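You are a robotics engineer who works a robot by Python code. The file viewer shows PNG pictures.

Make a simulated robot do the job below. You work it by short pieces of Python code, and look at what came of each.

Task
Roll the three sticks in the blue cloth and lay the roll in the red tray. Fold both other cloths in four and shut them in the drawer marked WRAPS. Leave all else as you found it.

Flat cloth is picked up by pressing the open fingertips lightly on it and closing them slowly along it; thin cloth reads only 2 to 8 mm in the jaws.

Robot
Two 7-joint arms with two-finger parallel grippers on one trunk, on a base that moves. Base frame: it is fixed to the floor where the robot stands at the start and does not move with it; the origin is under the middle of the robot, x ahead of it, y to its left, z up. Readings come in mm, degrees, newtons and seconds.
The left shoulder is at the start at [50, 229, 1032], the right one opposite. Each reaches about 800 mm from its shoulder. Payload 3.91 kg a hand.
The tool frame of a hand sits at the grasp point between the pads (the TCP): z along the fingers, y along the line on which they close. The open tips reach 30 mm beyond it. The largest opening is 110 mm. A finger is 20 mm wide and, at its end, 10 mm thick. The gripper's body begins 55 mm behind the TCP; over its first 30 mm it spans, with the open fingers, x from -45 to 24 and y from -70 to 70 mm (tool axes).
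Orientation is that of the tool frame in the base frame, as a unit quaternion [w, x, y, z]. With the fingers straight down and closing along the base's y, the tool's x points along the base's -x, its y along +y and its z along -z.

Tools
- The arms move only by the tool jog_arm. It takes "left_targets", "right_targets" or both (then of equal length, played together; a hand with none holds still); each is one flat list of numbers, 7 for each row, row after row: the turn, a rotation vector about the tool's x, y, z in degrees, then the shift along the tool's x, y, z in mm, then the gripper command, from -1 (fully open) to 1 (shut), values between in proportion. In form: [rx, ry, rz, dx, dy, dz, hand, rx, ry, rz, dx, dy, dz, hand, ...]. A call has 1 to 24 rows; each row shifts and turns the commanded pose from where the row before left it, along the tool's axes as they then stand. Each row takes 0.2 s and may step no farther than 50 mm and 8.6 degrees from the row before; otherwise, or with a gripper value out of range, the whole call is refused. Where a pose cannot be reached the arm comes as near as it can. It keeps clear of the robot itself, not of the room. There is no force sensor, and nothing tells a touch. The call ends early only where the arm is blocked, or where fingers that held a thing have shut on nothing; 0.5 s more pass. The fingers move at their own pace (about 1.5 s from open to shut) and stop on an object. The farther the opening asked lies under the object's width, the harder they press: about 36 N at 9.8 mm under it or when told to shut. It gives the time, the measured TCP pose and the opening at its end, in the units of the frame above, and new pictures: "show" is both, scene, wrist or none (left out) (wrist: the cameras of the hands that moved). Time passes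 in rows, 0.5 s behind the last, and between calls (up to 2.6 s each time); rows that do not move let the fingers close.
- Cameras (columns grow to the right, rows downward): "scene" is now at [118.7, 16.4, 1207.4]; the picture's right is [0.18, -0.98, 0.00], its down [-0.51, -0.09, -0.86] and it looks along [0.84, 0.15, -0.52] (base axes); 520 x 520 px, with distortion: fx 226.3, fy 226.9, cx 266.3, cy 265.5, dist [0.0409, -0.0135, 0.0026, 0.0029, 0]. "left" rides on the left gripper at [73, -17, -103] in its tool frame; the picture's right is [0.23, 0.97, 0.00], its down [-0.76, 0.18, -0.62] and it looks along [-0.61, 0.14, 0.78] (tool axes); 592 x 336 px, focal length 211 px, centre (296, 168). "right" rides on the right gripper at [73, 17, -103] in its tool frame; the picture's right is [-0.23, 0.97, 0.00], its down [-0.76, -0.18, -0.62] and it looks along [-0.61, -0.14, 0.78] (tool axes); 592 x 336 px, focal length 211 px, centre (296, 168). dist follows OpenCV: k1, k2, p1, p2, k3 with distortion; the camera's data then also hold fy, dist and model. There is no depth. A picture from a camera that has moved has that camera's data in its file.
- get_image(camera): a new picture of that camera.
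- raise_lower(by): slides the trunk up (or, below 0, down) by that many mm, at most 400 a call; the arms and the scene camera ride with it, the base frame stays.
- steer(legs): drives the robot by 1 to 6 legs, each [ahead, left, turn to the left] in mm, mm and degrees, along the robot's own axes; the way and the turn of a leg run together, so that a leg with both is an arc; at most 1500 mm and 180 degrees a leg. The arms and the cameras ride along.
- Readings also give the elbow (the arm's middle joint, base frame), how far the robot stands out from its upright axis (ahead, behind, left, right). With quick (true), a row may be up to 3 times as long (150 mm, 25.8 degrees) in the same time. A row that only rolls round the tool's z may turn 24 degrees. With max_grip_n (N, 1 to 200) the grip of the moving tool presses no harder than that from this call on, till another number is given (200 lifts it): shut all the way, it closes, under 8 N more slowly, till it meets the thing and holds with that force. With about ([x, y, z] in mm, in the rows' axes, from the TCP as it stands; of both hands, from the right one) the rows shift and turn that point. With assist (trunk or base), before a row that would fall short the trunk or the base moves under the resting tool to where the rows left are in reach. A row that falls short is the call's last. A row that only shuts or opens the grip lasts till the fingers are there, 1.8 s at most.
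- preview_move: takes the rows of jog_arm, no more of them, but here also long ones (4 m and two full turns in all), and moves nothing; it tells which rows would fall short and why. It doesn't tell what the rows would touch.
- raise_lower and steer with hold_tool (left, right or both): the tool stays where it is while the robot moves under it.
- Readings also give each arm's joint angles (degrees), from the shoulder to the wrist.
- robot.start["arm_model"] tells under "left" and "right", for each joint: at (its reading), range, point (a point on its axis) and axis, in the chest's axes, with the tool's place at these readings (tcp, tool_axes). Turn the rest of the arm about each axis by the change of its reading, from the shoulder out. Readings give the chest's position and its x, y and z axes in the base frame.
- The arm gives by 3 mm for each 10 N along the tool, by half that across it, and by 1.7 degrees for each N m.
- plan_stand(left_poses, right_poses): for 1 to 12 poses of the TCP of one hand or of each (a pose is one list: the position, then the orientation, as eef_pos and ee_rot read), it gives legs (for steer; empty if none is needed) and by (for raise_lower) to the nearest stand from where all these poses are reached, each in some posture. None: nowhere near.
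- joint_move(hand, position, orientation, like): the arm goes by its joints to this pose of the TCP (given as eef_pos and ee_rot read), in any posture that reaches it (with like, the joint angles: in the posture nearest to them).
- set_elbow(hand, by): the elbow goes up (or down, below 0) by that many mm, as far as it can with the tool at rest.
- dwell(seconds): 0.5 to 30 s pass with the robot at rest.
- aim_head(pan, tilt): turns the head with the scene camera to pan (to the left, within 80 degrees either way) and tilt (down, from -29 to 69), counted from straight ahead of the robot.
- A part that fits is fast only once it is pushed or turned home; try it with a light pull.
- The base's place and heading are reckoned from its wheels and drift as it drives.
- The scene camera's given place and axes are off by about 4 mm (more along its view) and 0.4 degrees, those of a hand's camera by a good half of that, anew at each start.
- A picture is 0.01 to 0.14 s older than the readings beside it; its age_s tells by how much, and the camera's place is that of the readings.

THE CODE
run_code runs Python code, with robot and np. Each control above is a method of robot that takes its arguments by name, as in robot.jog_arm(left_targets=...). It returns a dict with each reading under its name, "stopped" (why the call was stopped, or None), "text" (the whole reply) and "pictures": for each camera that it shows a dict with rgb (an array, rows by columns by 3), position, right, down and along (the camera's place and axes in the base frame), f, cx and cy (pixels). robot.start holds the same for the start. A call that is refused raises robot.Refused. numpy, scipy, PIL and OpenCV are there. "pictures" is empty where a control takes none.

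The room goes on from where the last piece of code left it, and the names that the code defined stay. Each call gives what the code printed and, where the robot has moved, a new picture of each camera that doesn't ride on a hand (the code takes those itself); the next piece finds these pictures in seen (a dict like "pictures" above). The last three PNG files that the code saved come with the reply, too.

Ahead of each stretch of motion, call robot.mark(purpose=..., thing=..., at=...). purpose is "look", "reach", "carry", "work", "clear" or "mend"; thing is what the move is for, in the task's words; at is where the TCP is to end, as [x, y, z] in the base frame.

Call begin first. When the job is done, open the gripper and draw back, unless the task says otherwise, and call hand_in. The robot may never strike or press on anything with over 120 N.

Request:
begin()

```text
The code runs in /workdir/runs/start0.
time_s: 0.0
left_eef_pos: [438.9, 214.9, 927.5]
left_ee_rot: [0.003, 0.0, 1.0, 0.003]
left_width: 110.0
left_joint angles: [101.8, 49.8, -89.2, 106.3, 99.7, -97.4, 57.2]
left_elbow: [261.1, 453.1, 1076.1]
right_eef_pos: [388.8, -143.5, 885.3]
right_ee_rot: [-0.002, 0.0, 1.0, 0.001]
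right_width: 110.0
right_joint angles: [91.0, 42.9, -82.7, 117.1, -85.5, 96.6, -105.5]
right_elbow: [290.1, -425.9, 1038.9]
trunk travel left (down, up): [-252.0, 251.0]
robot x, y, heading: [0.6, 3.8, 0.1]
stands out: [490.0, 300.0, 520.0, 490.0]
chest position: [-0.1, -0.1, 1031.8]
chest axes: [[1.0, 0.0, 0.0], [0.0, 1.0, 0.0], [0.0, 0.0, 1.0]]
head pan, tilt: [10.4, 31.2]
at 0 s; pictures: scene
```

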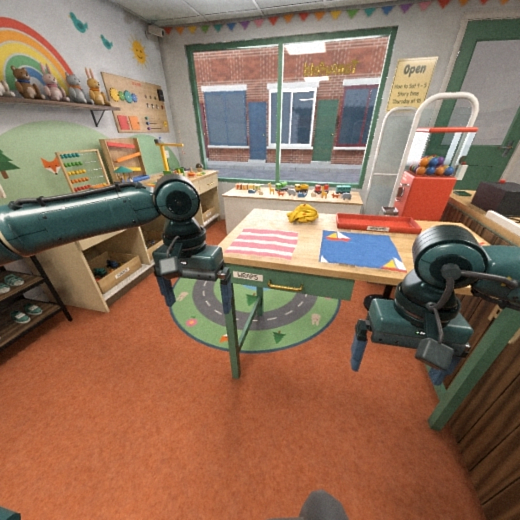

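```python
import numpy as np, cv2, json
from PIL import Image
st=robot.start
for k,v in st.items():
    if k not in('pictures',): print(k, v if k!='text' else '')
p=st['pictures']['scene']
print({k:v for k,v in p.items() if k!='rgb'})
im=Image.fromarray(p['rgb']).crop((200,170,500,330)).resize((1500,800),Image.LANCZOS); im.save('a.png')
print([m for m in dir(robot) if not m.startswith('_')])
```

```text
stopped None
text 
time_s 0.0
left_eef_pos [438.9, 214.9, 927.5]
left_ee_rot [0.003, 0.0, 1.0, 0.003]
left_width 110.0
left_joint angles [101.8, 49.8, -89.2, 106.3, 99.7, -97.4, 57.2]
left_elbow [261.1, 453.1, 1076.1]
right_eef_pos [388.8, -143.5, 885.3]
right_ee_rot [-0.002, 0.0, 1.0, 0.001]
right_width 110.0
right_joint angles [91.0, 42.9, -82.7, 117.1, -85.5, 96.6, -105.5]
right_elbow [290.1, -425.9, 1038.9]
trunk travel left (down, up) [-252.0, 251.0]
robot x, y, heading [0.6, 3.8, 0.1]
stands out [490.0, 300.0, 520.0, 490.0]
chest position [-0.1, -0.1, 1031.8]
chest axes [[1.0, 0.0, 0.0], [0.0, 1.0, 0.0], [0.0, 0.0, 1.0]]
head pan, tilt [10.4, 31.2]
arm_model {'left': {'at': [101.81, 49.83, -89.18, 106.34, 99.75, -97.38, 57.19], 'range': [[-66.0, 170.0], [-23.0, 147.0], [-147.0, 147.0], [2.0, 144.0], [-164.0, 164.0], [-115.0, 115.0], [-172.0, 172.0]], 'point': [[50.0, 164.6, 0.0], [50.0, 229.0, 0.0], [108.7, 300.1, 12.3], [260.6, 453.0, 44.3], [328.5, 384.0, 60.0], [438.1, 213.9, 85.7], [438.4, 214.2, 30.7]], 'axis': [[0.0, -1.0, 0.0], [-0.2046, 0.0, 0.9788], [-0.6314, -0.7642, -0.132], [0.2154, -0.0093, -0.9765], [-0.5372, 0.8339, -0.1264], [-0.8402, -0.5423, -0.0068], [-0.0046, -0.0054, 1.0]], 'slides': [False, False, False, False, False, False, False], 'tcp': [439.0, 214.9, -104.2], 'tool_axes': [[-1.0, -0.0006, -0.0046], [-0.0006, 1.0, 0.0054], [0.0046, 0.0054,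 -1.0]]}, 'right': {'at': [91.03, 42.93, -82.74, 117.11, -85.5, 96.64, -105.52], 'range': [[-66.0, 170.0], [-23.0, 147.0], [-147.0, 147.0], [2.0, 144.0], [-164.0, 164.0], [-115.0, 115.0], [-172.0, 172.0]], 'point': [[50.0, -164.6, 0.0], [50.0, -229.0, 0.0], [118.1, -292.3, 1.2], [290.4, -425.6, 6.8], [335.1, -339.3, 19.6], [389.3, -144.1, 43.5], [389.1, -143.9, -11.5]], 'axis': [[0.0, -1.0, 0.0], [0.0179, 0.0, -0.9998], [0.732, -0.6811, 0.0131], [-0.1038, -0.0925, 0.9903], [0.2658, 0.9569, 0.1172], [-0.9636, 0.2672, 0.0032], [-0.0027, 0.0023, -1.0]], 'slides': [False, False, False, False, False, False, False], 'tcp': [388.8, -143.6, -146.5], 'tool_axes': [[-1.0, -0.0004, 0.0027], [-0.0004, 1.0, 0.0023], [-0.0027, 0.0023, -1.0]]}}
{'position': array([ 118.7,   16.4, 1207.4]), 'right': array([ 0.1807, -0.9835,  0.    ]), 'down': array([-0.5095, -0.0936, -0.8553]), 'along': array([ 0.8413,  0.1546, -0.5181]), 'f': 226.3, 'cx': 266.3, 'cy': 265.5, 'fy': 226.9, 'dist': array([ 0.0409, -0.0135,  0.0026,  0.0029,  0.    ]), 'model': 'radial', 'age_s': 0.038}
['Refused', 'start']
at 0 s; pictures: a.png
```

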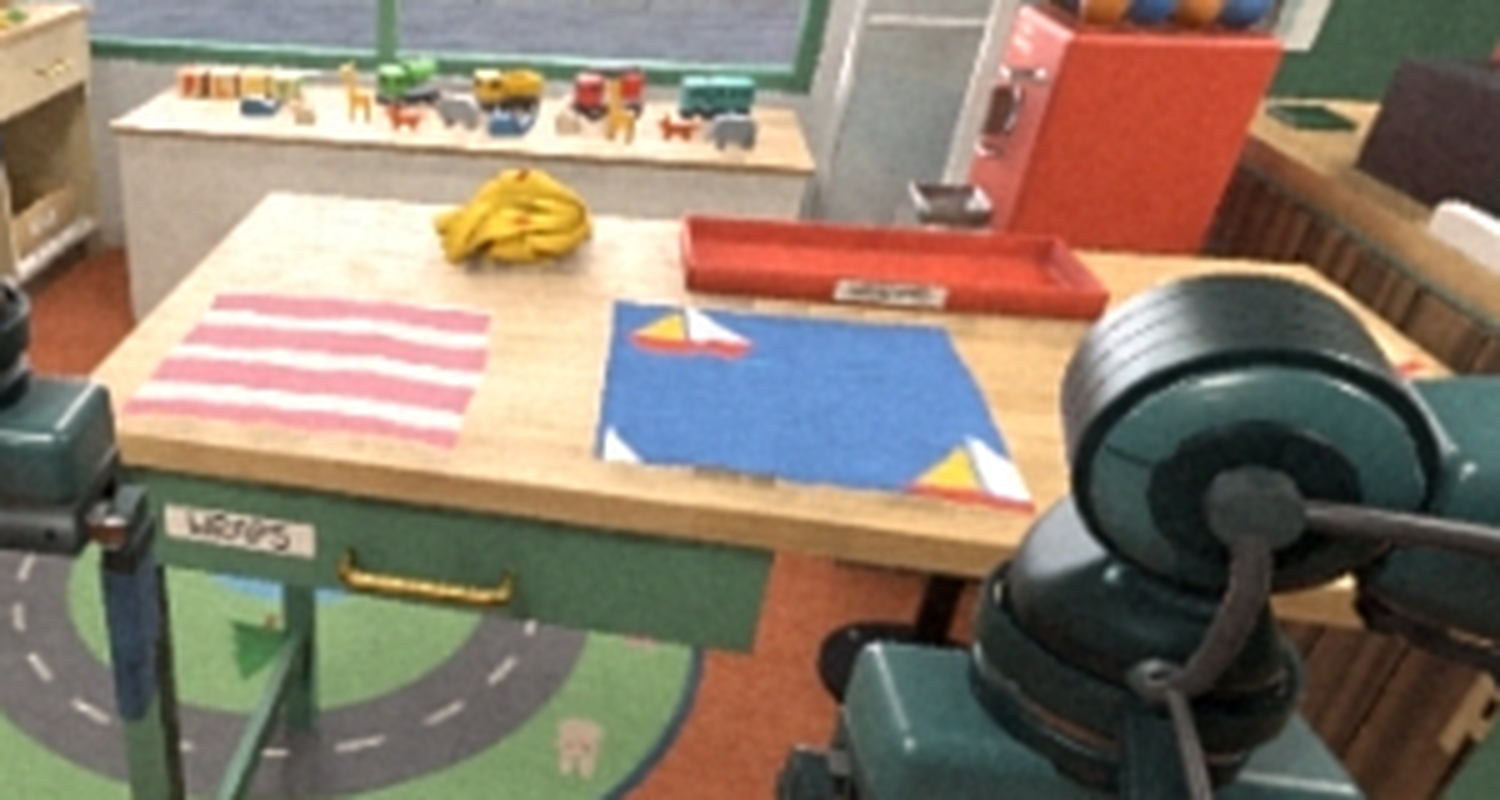

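```python
def save(p,name,s=2,crop=None):
    im=Image.fromarray(p['rgb'])
    if crop: im=im.crop(crop)
    im.resize((int(im.width*s),int(im.height*s)),Image.LANCZOS).save(name)
L=robot.get_image(camera='left'); R=robot.get_image(camera='right')
print(L.keys()); 
save(L['pictures']['left'],'l.png'); save(R['pictures']['right'],'r.png')
print({k:v for k,v in L['pictures']['left'].items() if k!='rgb'})
save(robot.start['pictures']['scene'],'s.png',2.5)
```

```text
dict_keys(['stopped', 'text', 'taken', 'pictures'])
{'position': array([ 365.4,  197.2, 1030.5]), 'right': array([-0.2262,  0.9741,  0.0031]), 'down': array([0.7585, 0.1741, 0.6279]), 'along': array([ 0.6111,  0.1445, -0.7783]), 'f': 211.3, 'cx': 296.0, 'cy': 168.0, 'age_s': 0.025}
at 0 s; pictures: l.png, r.png, s.png
```

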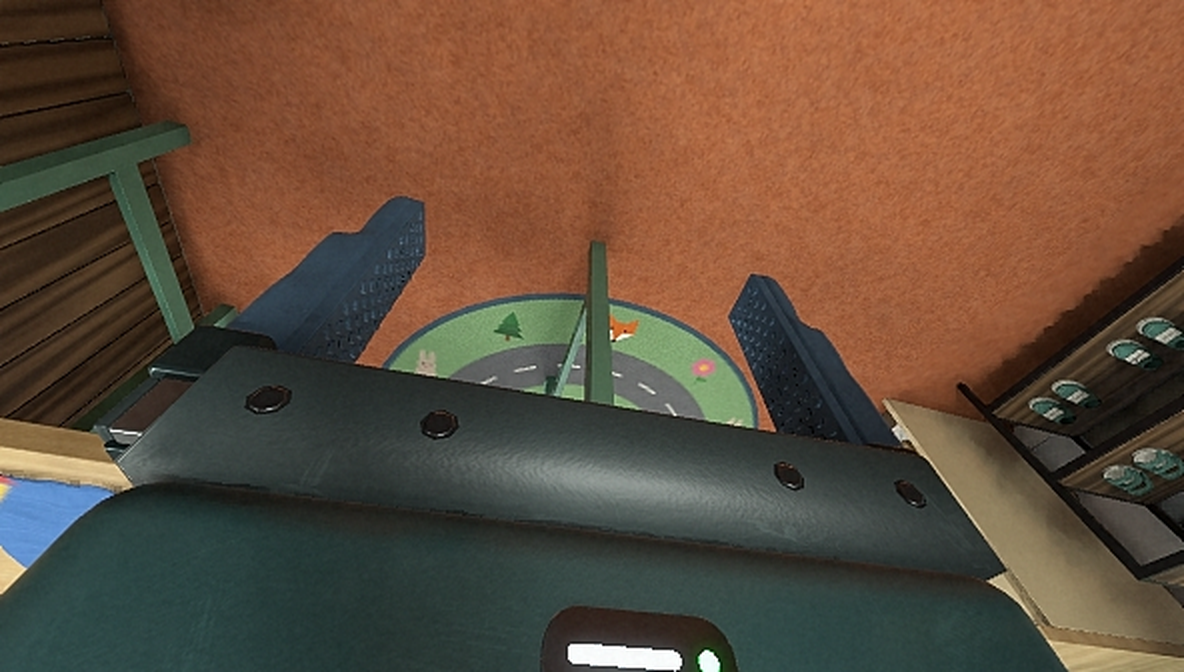

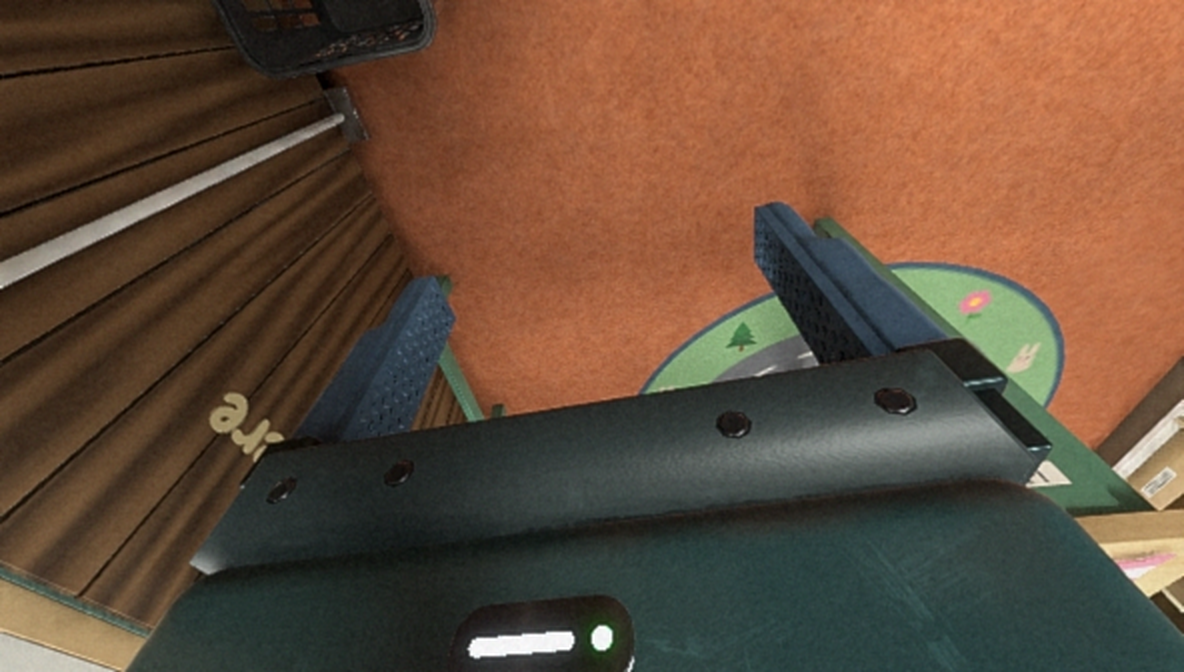

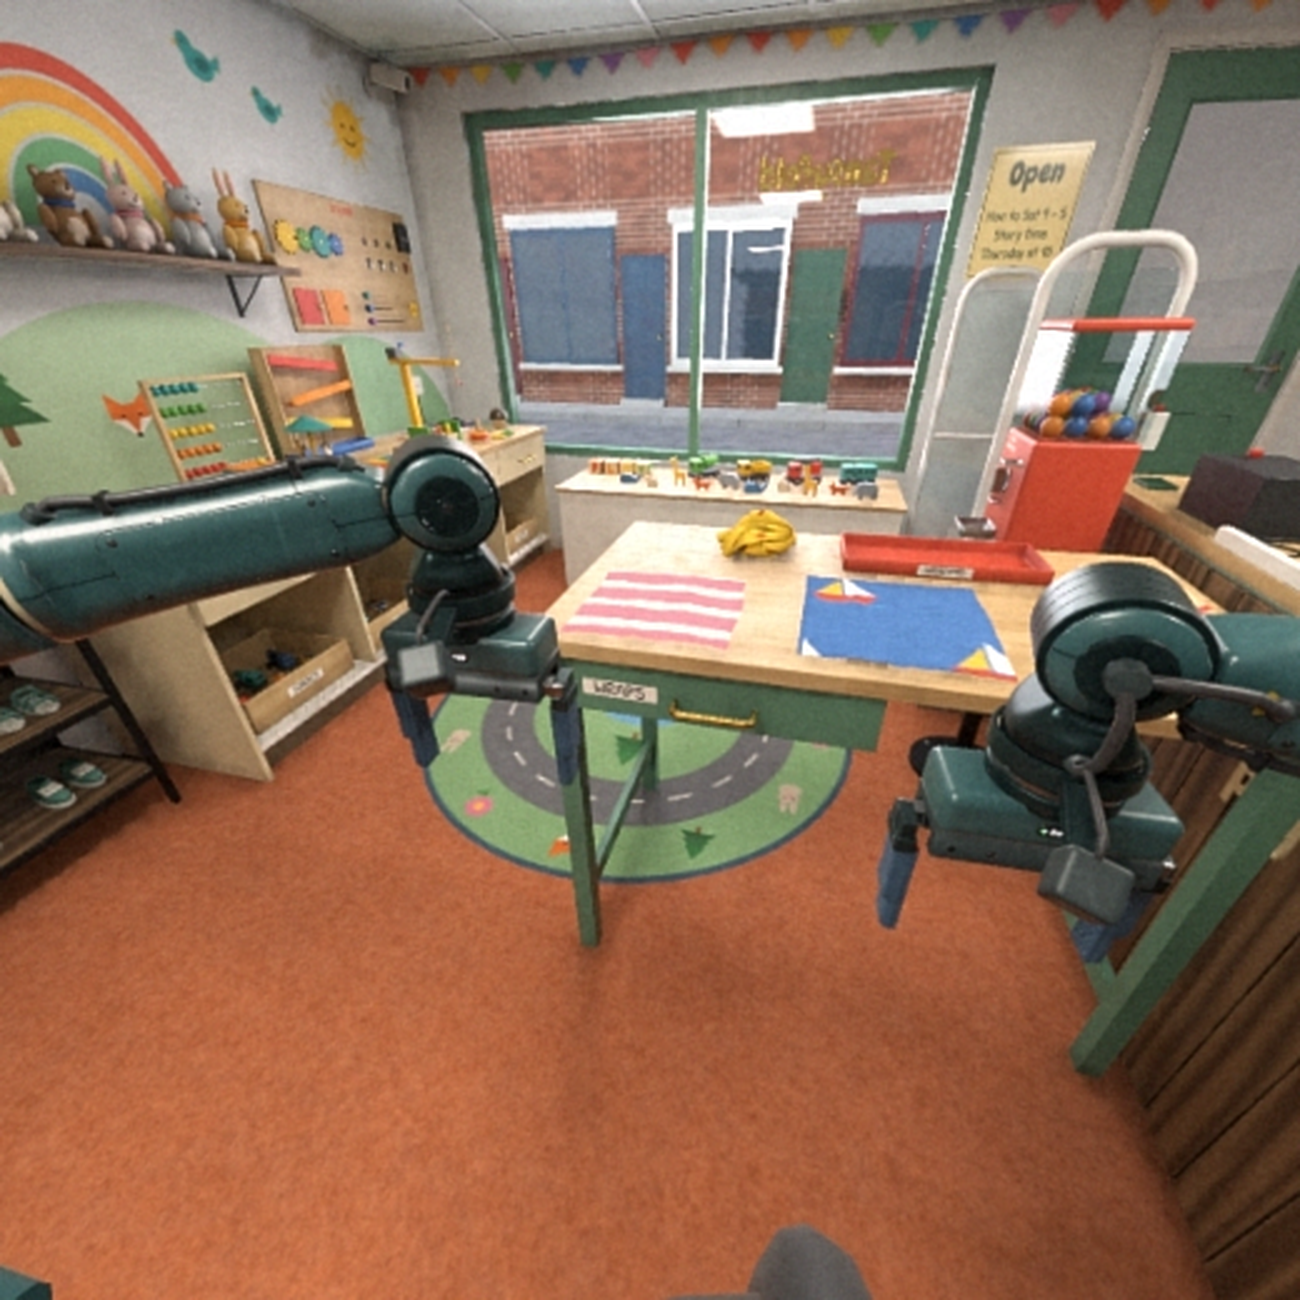

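```python
from scipy.spatial.transform import Rotation as Rot, Slerp
def ray(p,u,v):
    if 'dist' in p and p.get('dist') is not None:
        K=np.array([[p['f'],0,p['cx']],[0,p.get('fy',p['f']),p['cy']],[0,0,1]])
        x,y=cv2.undistortPoints(np.array([[[u,v]]],float),K,np.array(p['dist']))[0,0]
    else: x=(u-p['cx'])/p['f']; y=(v-p['cy'])/p['f']
    d=np.array(p['along'])+x*np.array(p['right'])+y*np.array(p['down'])
    return np.array(p['position'],float),d/np.linalg.norm(d)
def onz(p,u,v,z):
    o,d=ray(p,u,v); return o+d*(z-o[2])/d[2]
def proj(p,P):
    P=np.atleast_2d(np.array(P,float))-np.array(p['position'])
    X=np.c_[P@p['right'],P@p['down'],P@p['along']]
    x=X[:,0]/X[:,2]; y=X[:,1]/X[:,2]
    if p.get('dist') is not None:
        k1,k2,p1,p2,k3=p['dist']; r2=x*x+y*y; g=1+k1*r2+k2*r2*r2+k3*r2**3
        x,y=x*g+2*p1*x*y+p2*(r2+2*x*x), y*g+p1*(r2+2*y*y)+2*p2*x*y
    return np.c_[p['cx']+p['f']*x,p['cy']+p.get('fy',p['f'])*y]
def tri(obs):
    A=np.zeros((3,3));b=np.zeros(3)
    for p,u,v in obs:
        o,d=ray(p,u,v);M=np.eye(3)-np.outer(d,d);A+=M;b+=M@o
    P=np.linalg.solve(A,b)
    return P,[np.round(proj(p,P)[0]-[u,v],1) for p,u,v in obs]
np.set_printoptions(precision=1,suppress=True,linewidth=150)
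S0=robot.start['pictures']['scene']
print(onz(S0,236,378.5,0),onz(S0,435,429,0),onz(S0,260,316,0))
for z in (700,750,800,850):
    print(z,[onz(S0,u,v,z) for u,v in [(218,246),(254,209),(461,223),(405,272),(319,261),(323,230),(389,235),(226,252),(291,259)]])
```

```text
[847.7 324.5   0. ] [ 789.6 -652.7    0. ] [1352.5  291.5    0. ]
700 [array([1085. ,  441.7,  700. ]), array([1711.9,  401.3,  700. ]), array([1647.8, -899. ,  700. ]), array([ 996.1, -395.8,  700. ]), array([1023.3,  -56.1,  700. ]), array([1392.8,  -83.8,  700. ]), array([1381.9, -433.5,  700. ]), array([1030.5,  380.7,  700. ]), array([1018.8,   67.9,  700. ])]
750 [array([989.8, 399.8, 750. ]), array([1554.9,  363.3,  750. ]), array([1497.1, -808.8,  750. ]), array([ 909.6, -355.2,  750. ]), array([934.2, -49. , 750. ]), array([1267.3,  -73.9,  750. ]), array([1257.4, -389.1,  750. ]), array([940.7, 344.8, 750. ]), array([930.1,  62.8, 750. ])]
800 [array([894.6, 357.9, 800. ]), array([1397.9,  325.4,  800. ]), array([1346.4, -718.6,  800. ]), array([ 823.1, -314.6,  800. ]), array([845. , -41.8, 800. ]), array([1141.7,  -64.1,  800. ]), array([1132.9, -344.8,  800. ]), array([850.8, 308.9, 800. ]), array([841.4,  57.7, 800. ])]
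850 [array([799.4, 316. , 850. ]), array([1240.9,  287.5,  850. ]), array([1195.7, -628.4,  850. ]), array([ 736.7, -273.9,  850. ]), array([755.9, -34.7, 850. ]), array([1016.2,  -54.2,  850. ]), array([1008.5, -300.5,  850. ]), array([761., 273., 850.]), array([752.7,  52.7, 850. ])]
at 0 s; pictures: none, as the robot has not moved
```

```python
robot.mark(purpose="reach",thing="the table with the cloths and sticks",at=[389,-143,1065])
r=robot.raise_lower(by=180)
print(r['text'])
S1=robot.get_image(camera='scene')['pictures']['scene']
save(S1,'a.png',5,(200,200,520,380))
```

```text
time_s: 3.2
left_eef_pos: [439.0, 214.8, 1106.5]
left_ee_rot: [0.002, 0.0, 1.0, 0.003]
left_width: 110.0
left_joint angles: [102.0, 49.8, -89.5, 106.3, 99.9, -97.3, 57.2]
left_elbow: [260.0, 453.1, 1255.9]
right_eef_pos: [388.8, -143.6, 1064.7]
right_ee_rot: [-0.002, 0.0, 1.0, 0.001]
right_width: 110.0
right_joint angles: [91.3, 42.9, -83.0, 117.1, -85.3, 96.5, -105.6]
right_elbow: [289.8, -426.0, 1219.0]
trunk travel left (down, up): [-432.0, 71.0]
robot x, y, heading: [0.6, 3.8, 0.1]
stands out: [490.0, 300.0, 520.0, 490.0]
chest position: [0.1, -0.1, 1210.6]
chest axes: [[1.0, 0.0, -0.0002], [0.0, 1.0, 0.0], [0.0002, 0.0, 1.0]]
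head pan, tilt: [10.4, 31.2]
at 3 s; pictures: scene, a.png
```

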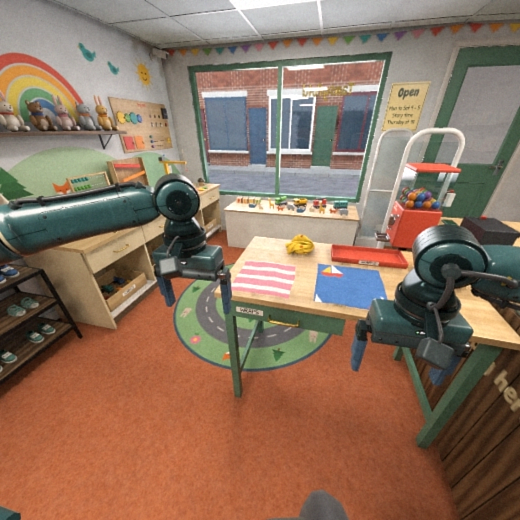

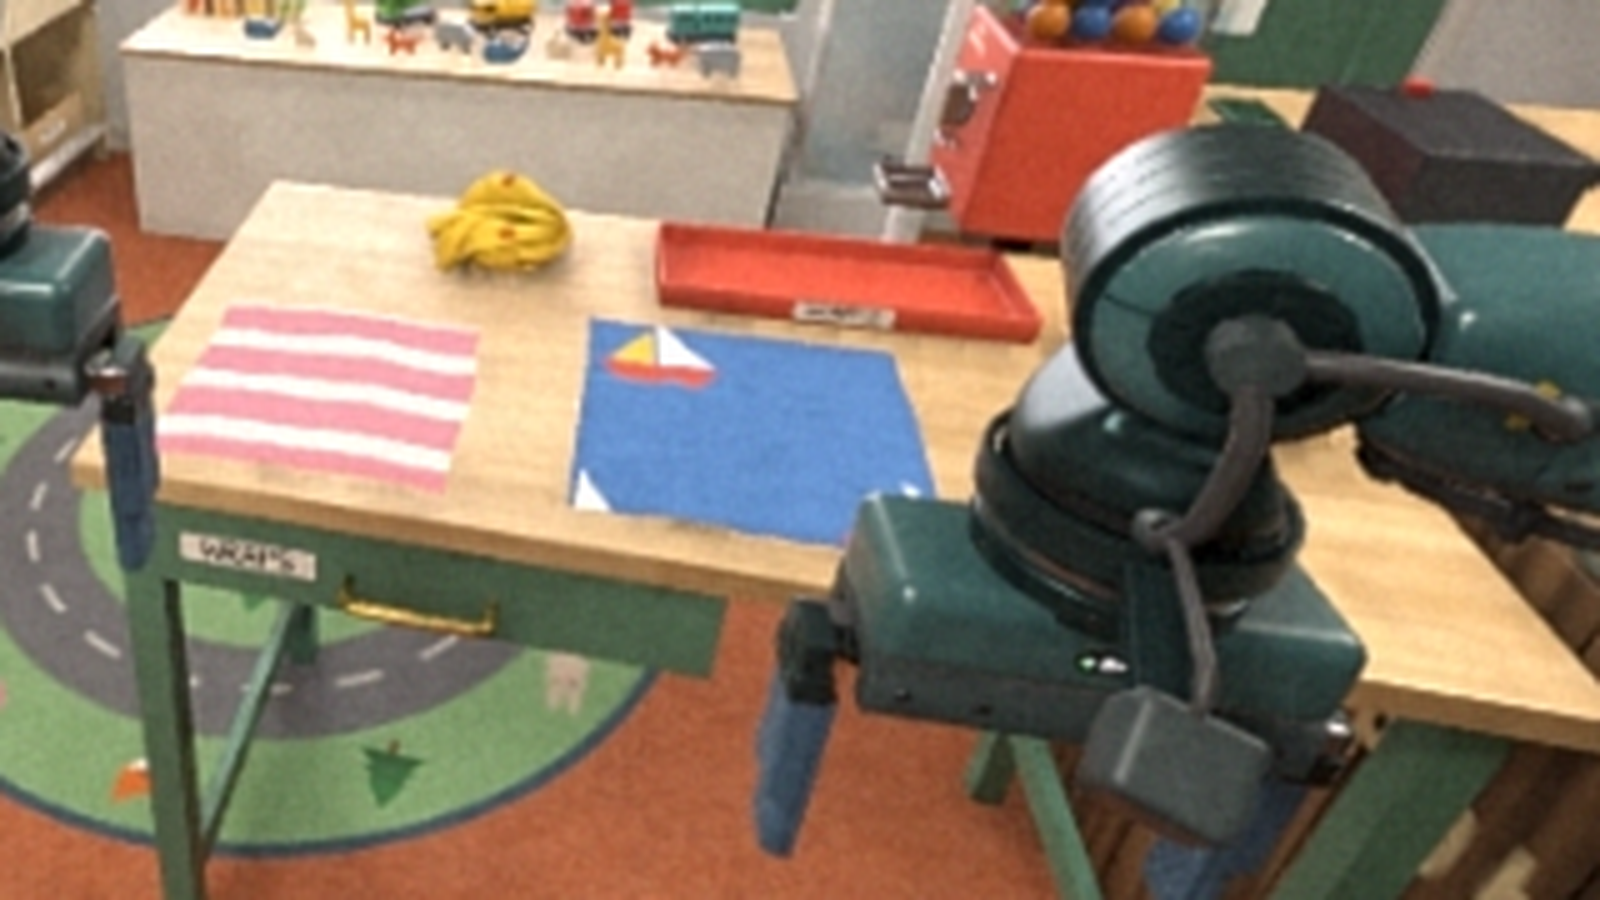

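```python
def a0(x,y): return (200+x/5-0.5,170+y/5-0.5)
def a1(x,y): return (200+x/5-0.5,200+y/5-0.5)
pts={'tbl far left':((270,194),(275,182)),'pink FL':((217,295),(230,307)),'pink FR':((491,313),(479,331)),'pink NR':((454,448),(444,492)),'blue FL':((615,301),(590,319)),'blue FR':((945,327),(892,352)),'blue NL':((596,458),(570,507)),'tray NL':((685,290),(660,305)),'drawer BR':((752,651),(712,676)),'handleL':((342,576),(341,602)),'handleR':((508,598),(492,628))}
for k,(A,B) in pts.items(): print(k,*tri([(S0,*a0(*A)),(S1,*a1(*B))]))
print(onz(S1,*a1(75,462),840),onz(S1,*a1(835,570),840),onz(S1,*a1(1600,722),840),onz(S1,*a1(1600,680),840))
```

```text
tbl far left [1421.1  333.3  796.8] [array([0.1, 0. ]), array([-0.1, -0. ])]
pink FL [1098.6  308.2  798.2] [array([ 0.4, -0. ]), array([-0.4,  0. ])]
pink FR [1091.7   49.2  801.9] [array([0.1, 0. ]), array([-0.1, -0. ])]
pink NR [836.   59.1 802.4] [array([0.2, 0. ]), array([-0.2, -0. ])]
blue FL [1124.   -59.4  808.4] [array([-0.2, -0. ]), array([0.2, 0. ])]
blue FR [1116.5 -336.9  806.9] [array([-0.,  0.]), array([-0., -0.])]
blue NL [828.  -39.9 809. ] [array([0.1, 0. ]), array([-0.1, -0. ])]
tray NL [1173.  -127.8  804.3] [array([0.3, 0. ]), array([-0.3, -0.1])]
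drawer BR [ 803.7 -164.5  675.5] [array([0.1, 0. ]), array([-0.1, -0.1])]
handleL [796.9 135.1 706.6] [array([-0., -0.]), array([ 0., -0.])]
handleR [787.2  11.2 710.4] [array([0.1, 0. ]), array([-0.1, -0. ])]
[774.3 342.5 840. ] [ 757.3 -214.5  840. ] [ 710.9 -620.4  840. ] [ 747.2 -643.4  840. ]
at 3 s; pictures: none, as the robot has not moved
```

```python
save(S0,'a.png',6,(380,150,520,300)); save(S1,'b.png',6,(380,180,520,330))
print(onz(S0,482,243,803))
for u,v in [(450,440),(480,490),(500,520)]: print(onz(S0,u,v,0))
for u,v in [(440,445),(460,480),(475,515)]: print(onz(S1,u,v,0))
```

```text
[1105.  -676.9  803. ]
[ 755.1 -698.6    0. ]
[ 593.6 -731.     0. ]
[ 514.7 -755.4    0. ]
[ 815.5 -744.7    0. ]
[ 685.2 -772.3    0. ]
[ 572.2 -776.2    0. ]
at 3 s; pictures: a.png, b.png
```

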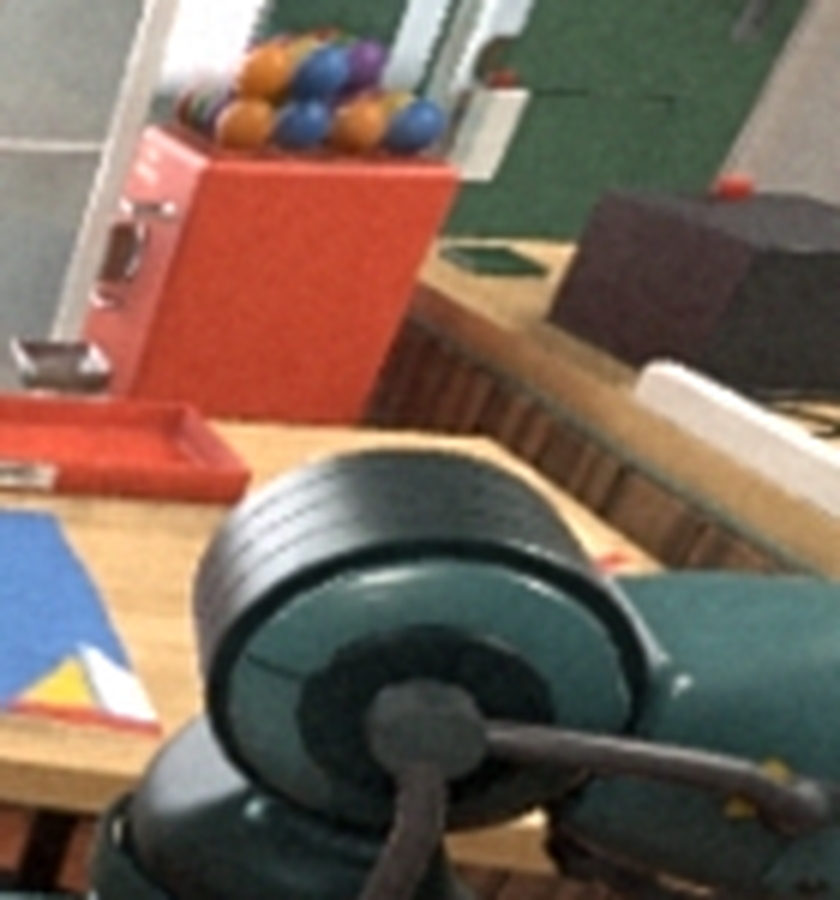

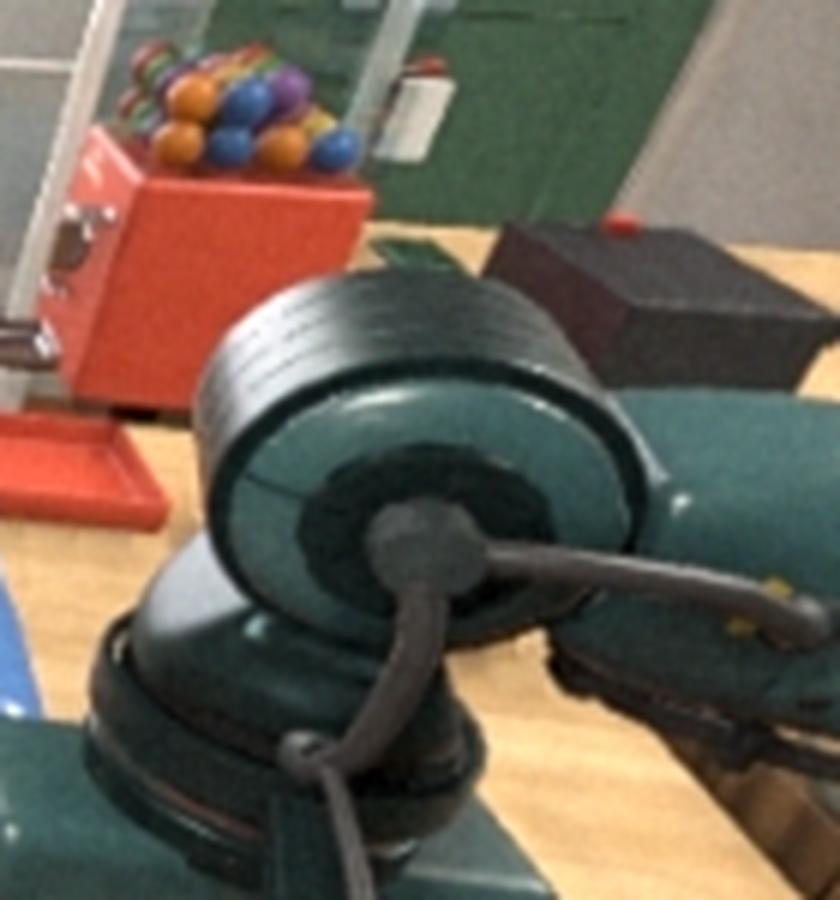

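```python
robot.mark(purpose="reach",thing="the blue cloth and the sticks",at=[820,-310,1065])
r=robot.steer(legs=[[440,-150,-2]])
print(r['text'])
r=robot.aim_head(pan=-10,tilt=48)
S2=r['pictures']['scene']; save(S2,'a.png',2.5)
L=robot.get_image(camera='left')['pictures']['left']; R=robot.get_image(camera='right')['pictures']['right']
save(L,'l.png');save(R,'r.png')
```

```text
time_s: 9.1
left_eef_pos: [567.6, 169.1, 1107.7]
left_ee_rot: [0.003, 0.003, 1.0, 0.003]
left_width: 110.0
left_joint angles: [102.1, 49.8, -89.4, 106.3, 100.0, -97.3, 57.1]
left_elbow: [391.0, 408.1, 1255.8]
right_eef_pos: [514.9, -189.3, 1065.5]
right_ee_rot: [-0.002, 0.004, 1.0, 0.001]
right_width: 110.0
right_joint angles: [91.4, 42.9, -82.9, 117.1, -85.2, 96.6, -105.5]
right_elbow: [415.2, -470.2, 1219.0]
trunk travel left (down, up): [-431.0, 72.0]
robot x, y, heading: [127.0, -41.1, -0.1]
stands out: [490.0, 300.0, 520.0, 490.0]
chest position: [127.1, -42.7, 1210.7]
chest axes: [[1.0, -0.0067, 0.0], [0.0067, 1.0, 0.0], [0.0, 0.0, 1.0]]
head pan, tilt: [10.4, 31.2]
stopped in leg 1: the robot was blocked (the scanner: something stands in the base's way); the commanded pose is now the measured one
at 10 s; pictures: scene, a.png, l.png, r.png
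```

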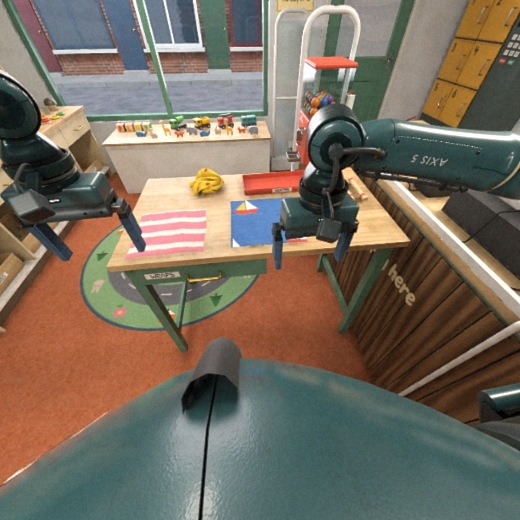

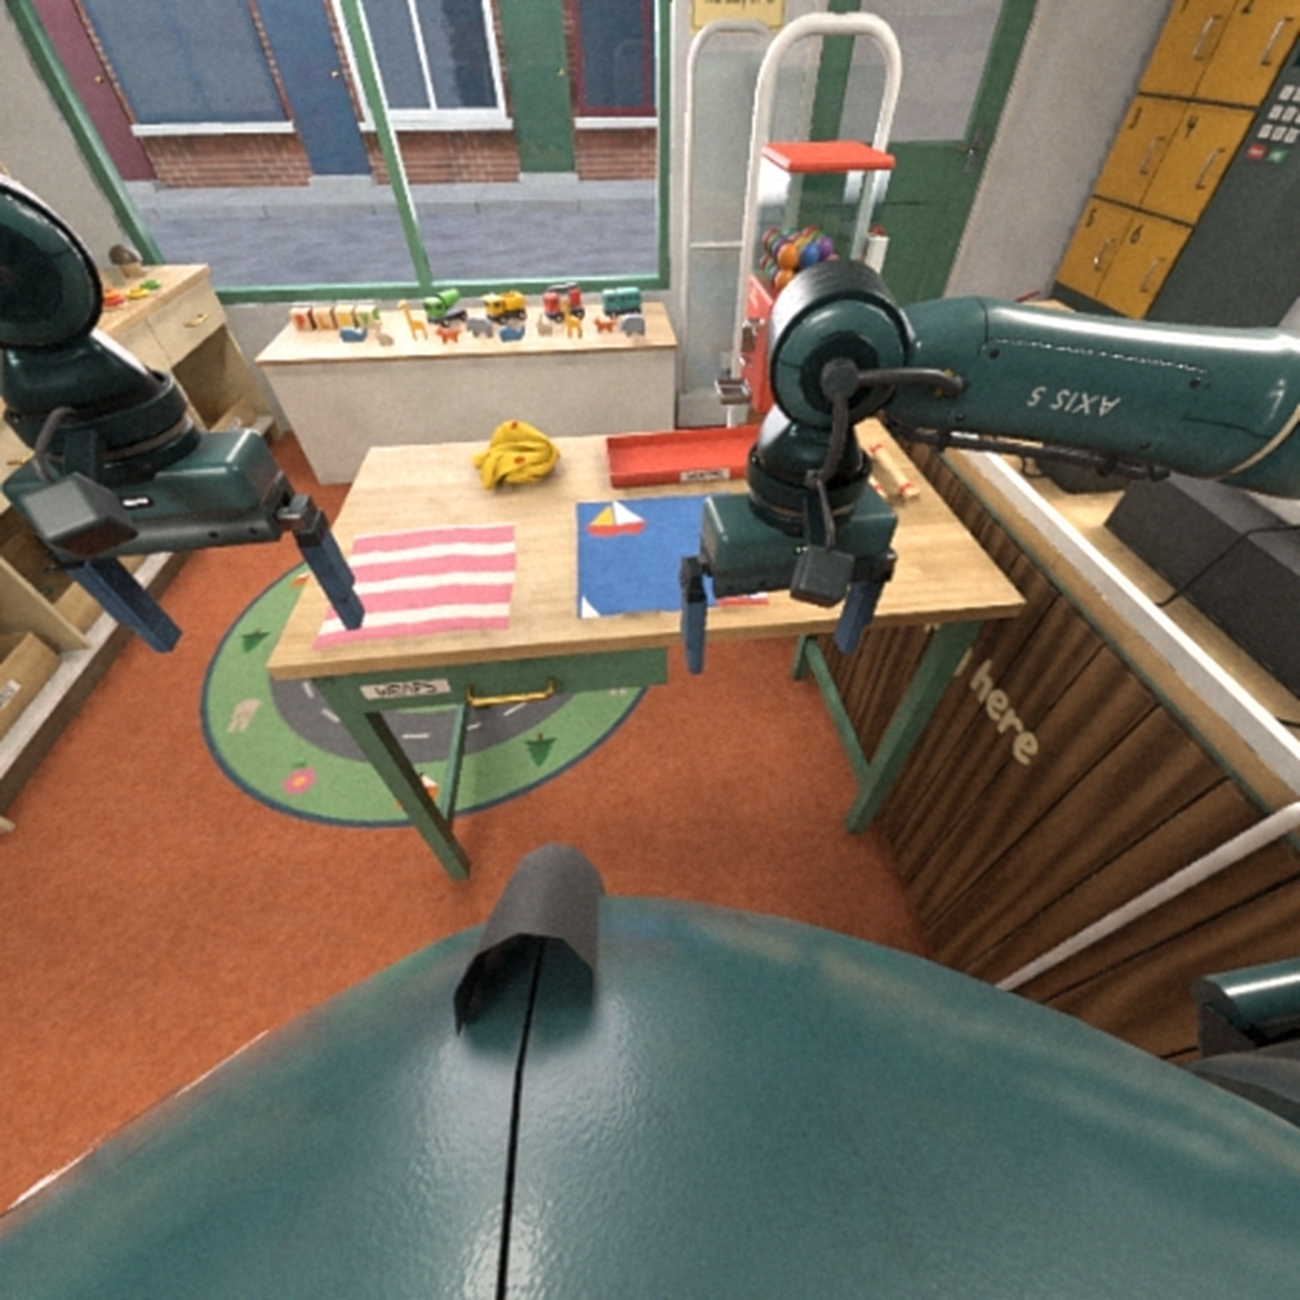

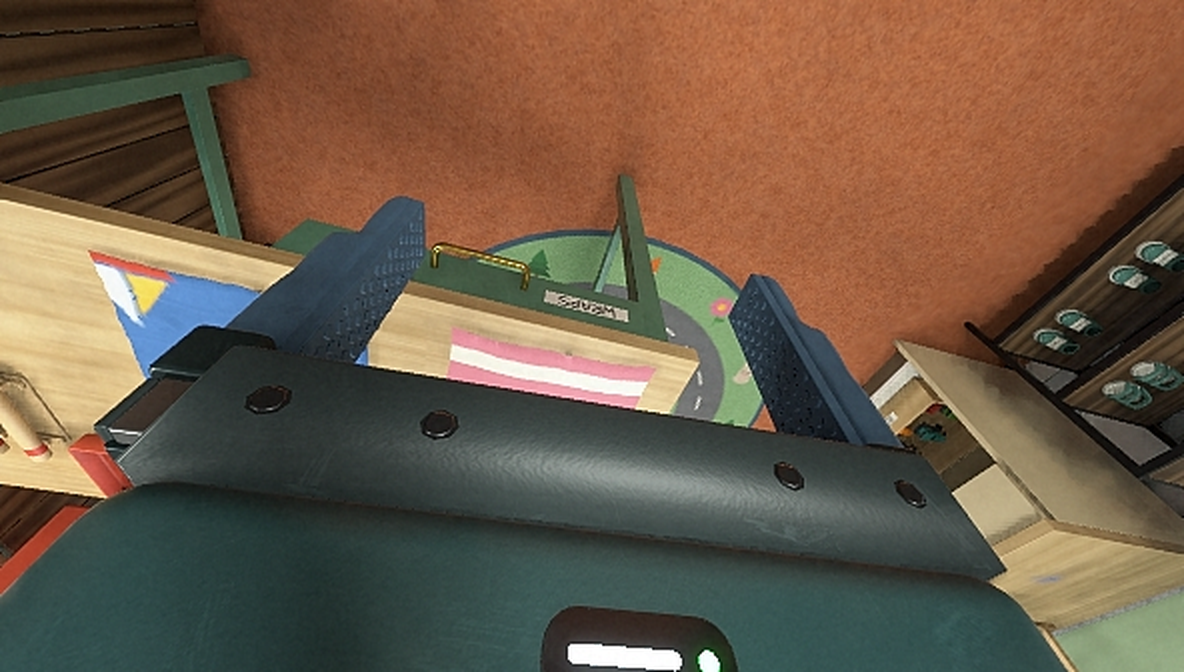

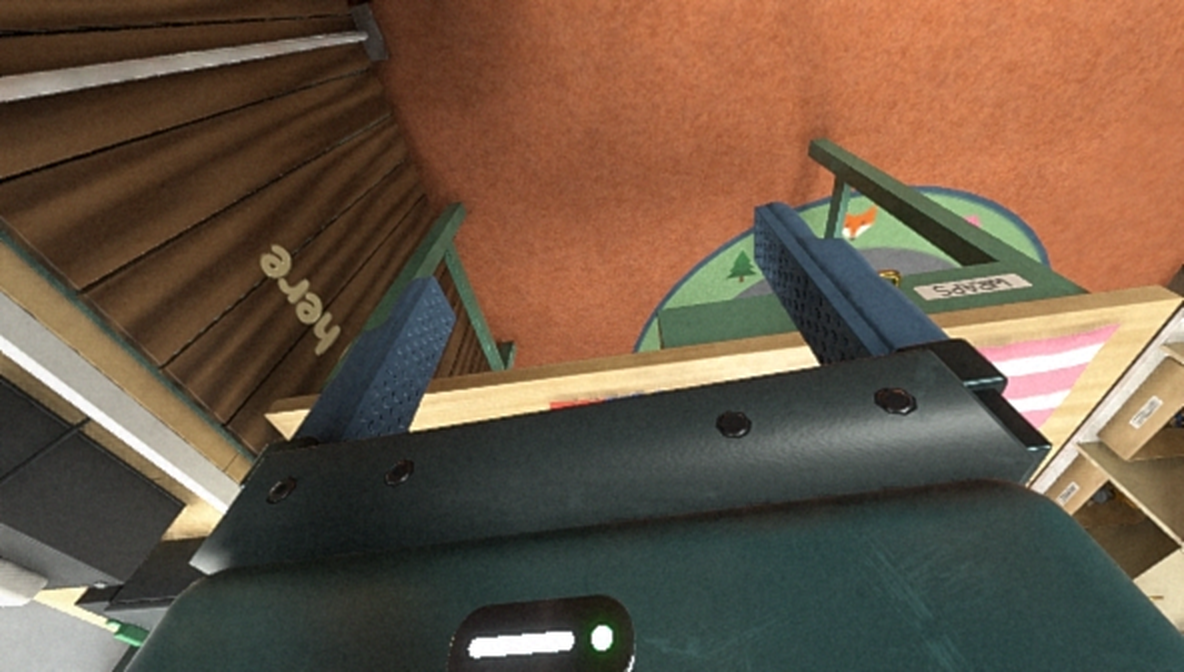

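```python
R2=R;L2=L
robot.mark(purpose="look",thing="what stands in the base's way on the right",at=[515,-189,1065])
r=robot.aim_head(pan=-55,tilt=48)
S3=r['pictures']['scene']; save(S3,'a.png',2.5)
print(onz(R2,186,17,0))
```

```text
[ 382.9 -666.6   -0. ]
at 12 s; pictures: scene, a.png
```

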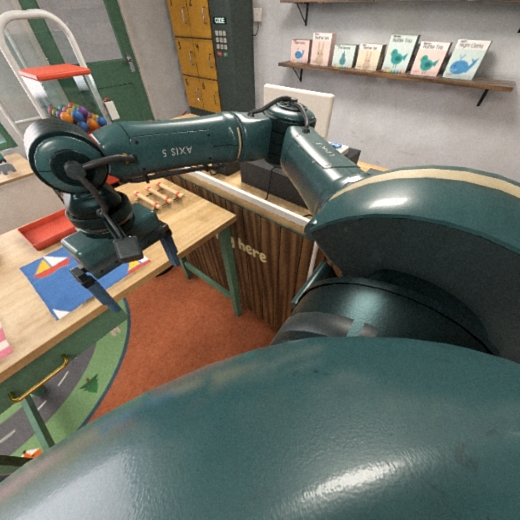

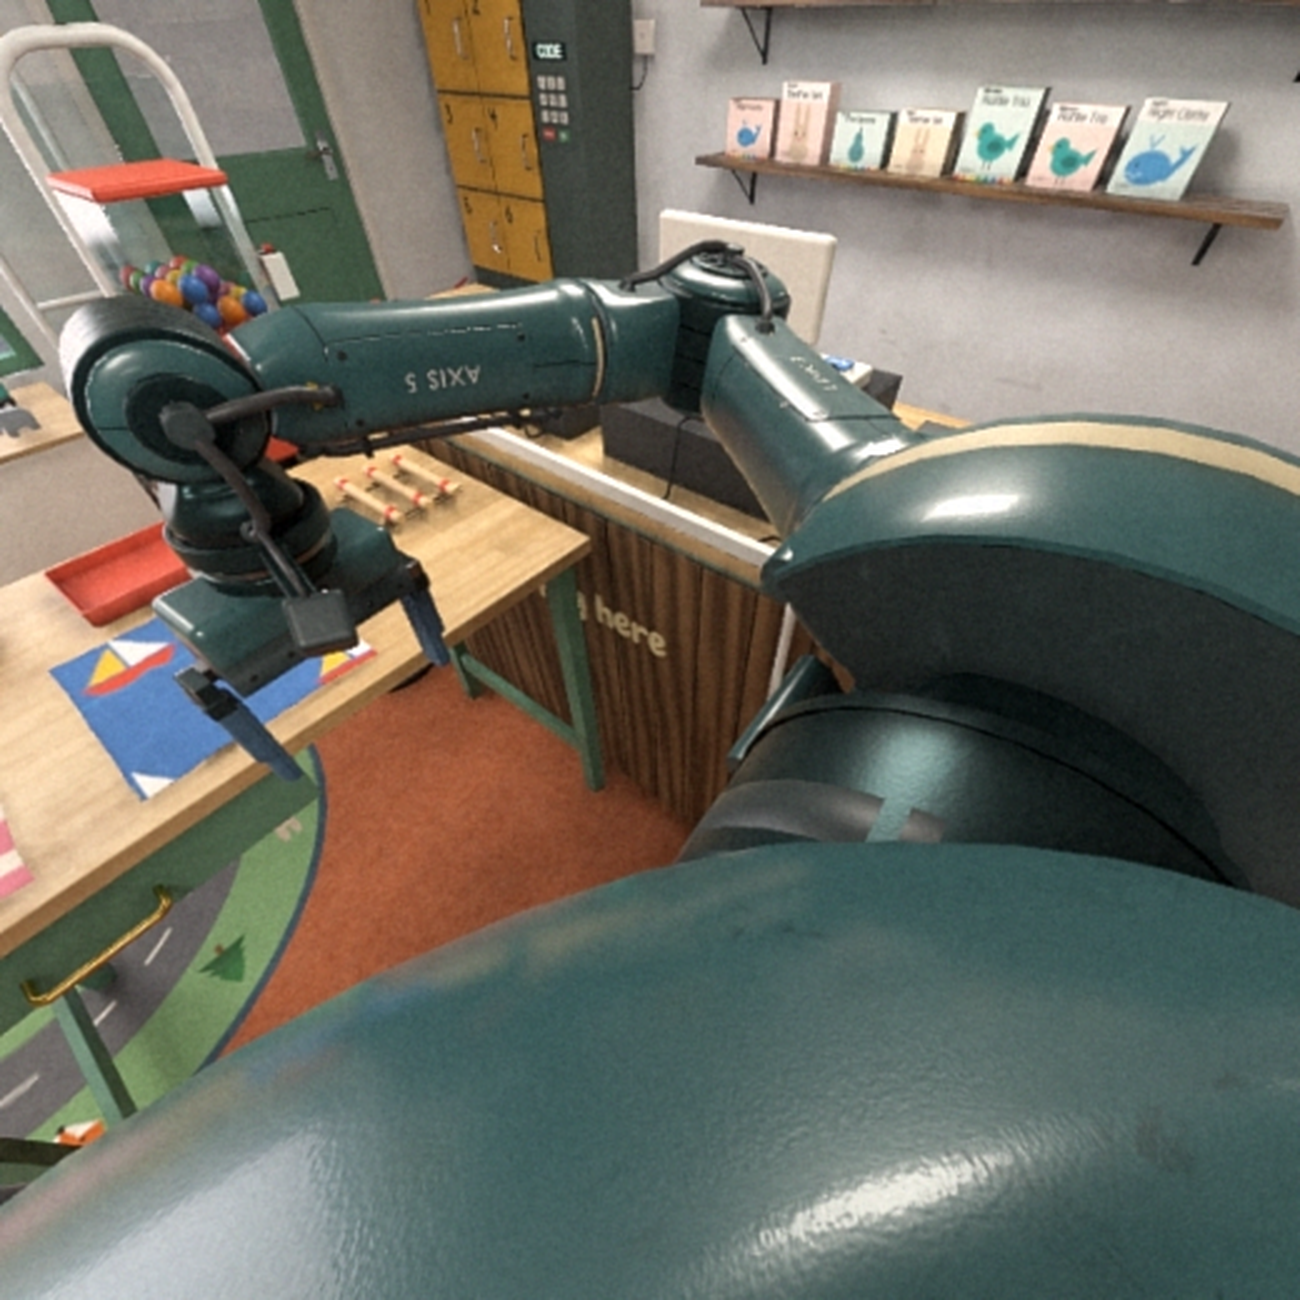

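```python
save(S3,'a.png',14,(115,165,205,225))
save(L2,'b.png',8,(0,165,80,255))
def s25(x,y): return (x/2.5-.3,y/2.5-.3)
for u,v in [(339,483),(392,515),(370,472),(420,502),(396,461),(450,488)]: print(onz(S3,*s25(u,v),830))
print('table corner',onz(S3,*s25(592,538),800),onz(S2,*s25(1026,603),800),onz(S2,*s25(270,666),800),onz(S2,*s25(371,447),800))
print(tri([(S3,*s25(592,538)),(S2,*s25(1026,603)),(R2,265/2,403/2)]))
print(tri([(L2,698/2,349/2),(S2,*s25(270,666)),(R2,1160/2,286/2)]))
print('blue NR',tri([(L2,89/2,251/2),(S2,*s25(769,603)),(S3,*s25(377,653))]))
print('pink NL',tri([(L2,656/2,367/2),(S2,*s25(313,648)),(R2,1121/2,323/2)]))
# pole
for t in (300,400,500,600,700,800):
    o,d=ray(S2,*s25(1299,815)); P=o+d*t; print(P,proj(R2,P),proj(S3,P)*2.5)
```

```text
[1188.5 -525.   830. ]
[1032. -515.  830.]
[1176.5 -579.   830. ]
[1025.8 -566.4  830. ]
[1171.1 -630.7  830. ]
[1018.8 -625.1  830. ]
table corner [ 752.1 -684.6  800. ] [ 755. -683.  800.] [824.1 365.1 800. ] [1416.3  329.3  800. ]
(array([ 735.2, -665.1,  812.9]), [array([-0.2,  1.1]), array([0.4, 1.6]), array([-1. ,  3.7])])
(array([825.9, 371.5, 782.9]), [array([-0.8,  1.4]), array([0.7, 3.3]), array([2.8, 2.9])])
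blue NR (array([ 812.6, -314.7,  809.1]), [array([-0.2,  0.2]), array([-0.1,  0.2]), array([ 0.1, -0. ])])
pink NL (array([841. , 315.9, 806.4]), [array([-0.3, -0.9]), array([-0.8,  0.2]), array([-0.5,  1.2])])
[ 290.7 -287.9 1177.1] [[683.5 399.6]] [[726.9 612.2]]
[ 309.3 -364.7 1115.8] [[4693.3 2147. ]] [[755.2 604. ]]
[ 328.  -441.5 1054.5] [[-723.2 -213.4]] [[771.9 599.1]]
[ 346.6 -518.3  993.3] [[-286.5  -23.1]] [[782.9 595.9]]
[ 365.3 -595.1  932. ] [[-156.1   33.7]] [[790.7 593.7]]
[ 383.9 -671.9  870.7] [[-93.5  61. ]] [[796.5 592. ]]
at 12 s; pictures: a.png, b.png
```

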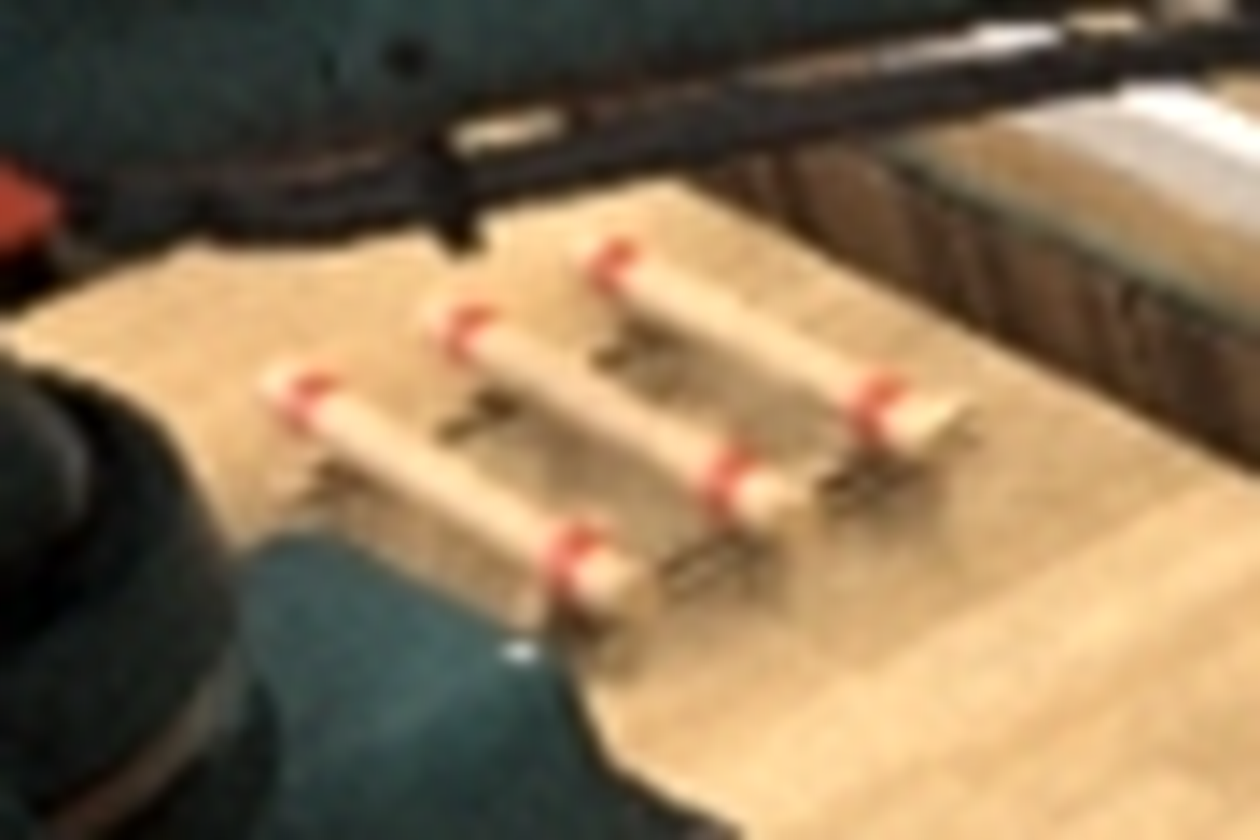

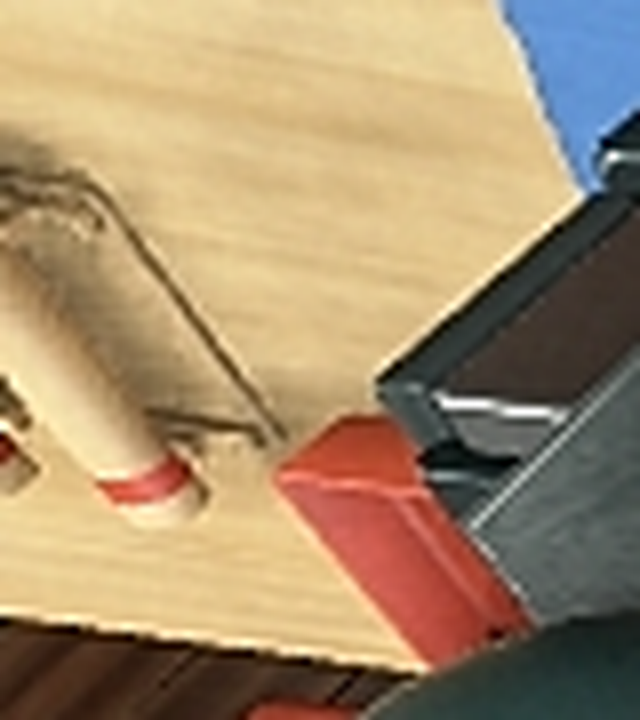

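```python
robot.mark(purpose="reach",thing="the blue cloth and the sticks",at=[905,-175,1065])
r=robot.steer(legs=[[390,15,0]])
print(r['text'])
r=robot.aim_head(pan=-20,tilt=48)
S4=r['pictures']['scene']; save(S4,'a.png',2.5)
L4=robot.get_image(camera='left')['pictures']['left']; R4=robot.get_image(camera='right')['pictures']['right']
save(L4,'l.png');save(R4,'r.png')
```

```text
time_s: 14.5
left_eef_pos: [963.3, 183.0, 1107.8]
left_ee_rot: [0.003, 0.002, 1.0, 0.003]
left_width: 110.0
left_joint angles: [102.1, 49.8, -89.4, 106.3, 100.0, -97.4, 57.1]
left_elbow: [786.0, 421.9, 1256.1]
right_eef_pos: [911.8, -175.1, 1065.9]
right_ee_rot: [-0.001, 0.002, 1.0, 0.001]
right_width: 110.0
right_joint angles: [91.4, 42.9, -82.9, 117.1, -85.2, 96.6, -105.5]
right_elbow: [813.0, -457.0, 1219.1]
trunk travel left (down, up): [-431.0, 72.0]
robot x, y, heading: [524.6, -32.6, 0.1]
stands out: [490.0, 300.0, 520.0, 490.0]
chest position: [523.3, -30.2, 1210.7]
chest axes: [[1.0, -0.0036, 0.0006], [0.0036, 1.0, -0.0002], [-0.0006, 0.0002, 1.0]]
head pan, tilt: [-54.9, 48.0]
at 16 s; pictures: scene, a.png, l.png, r.png
```

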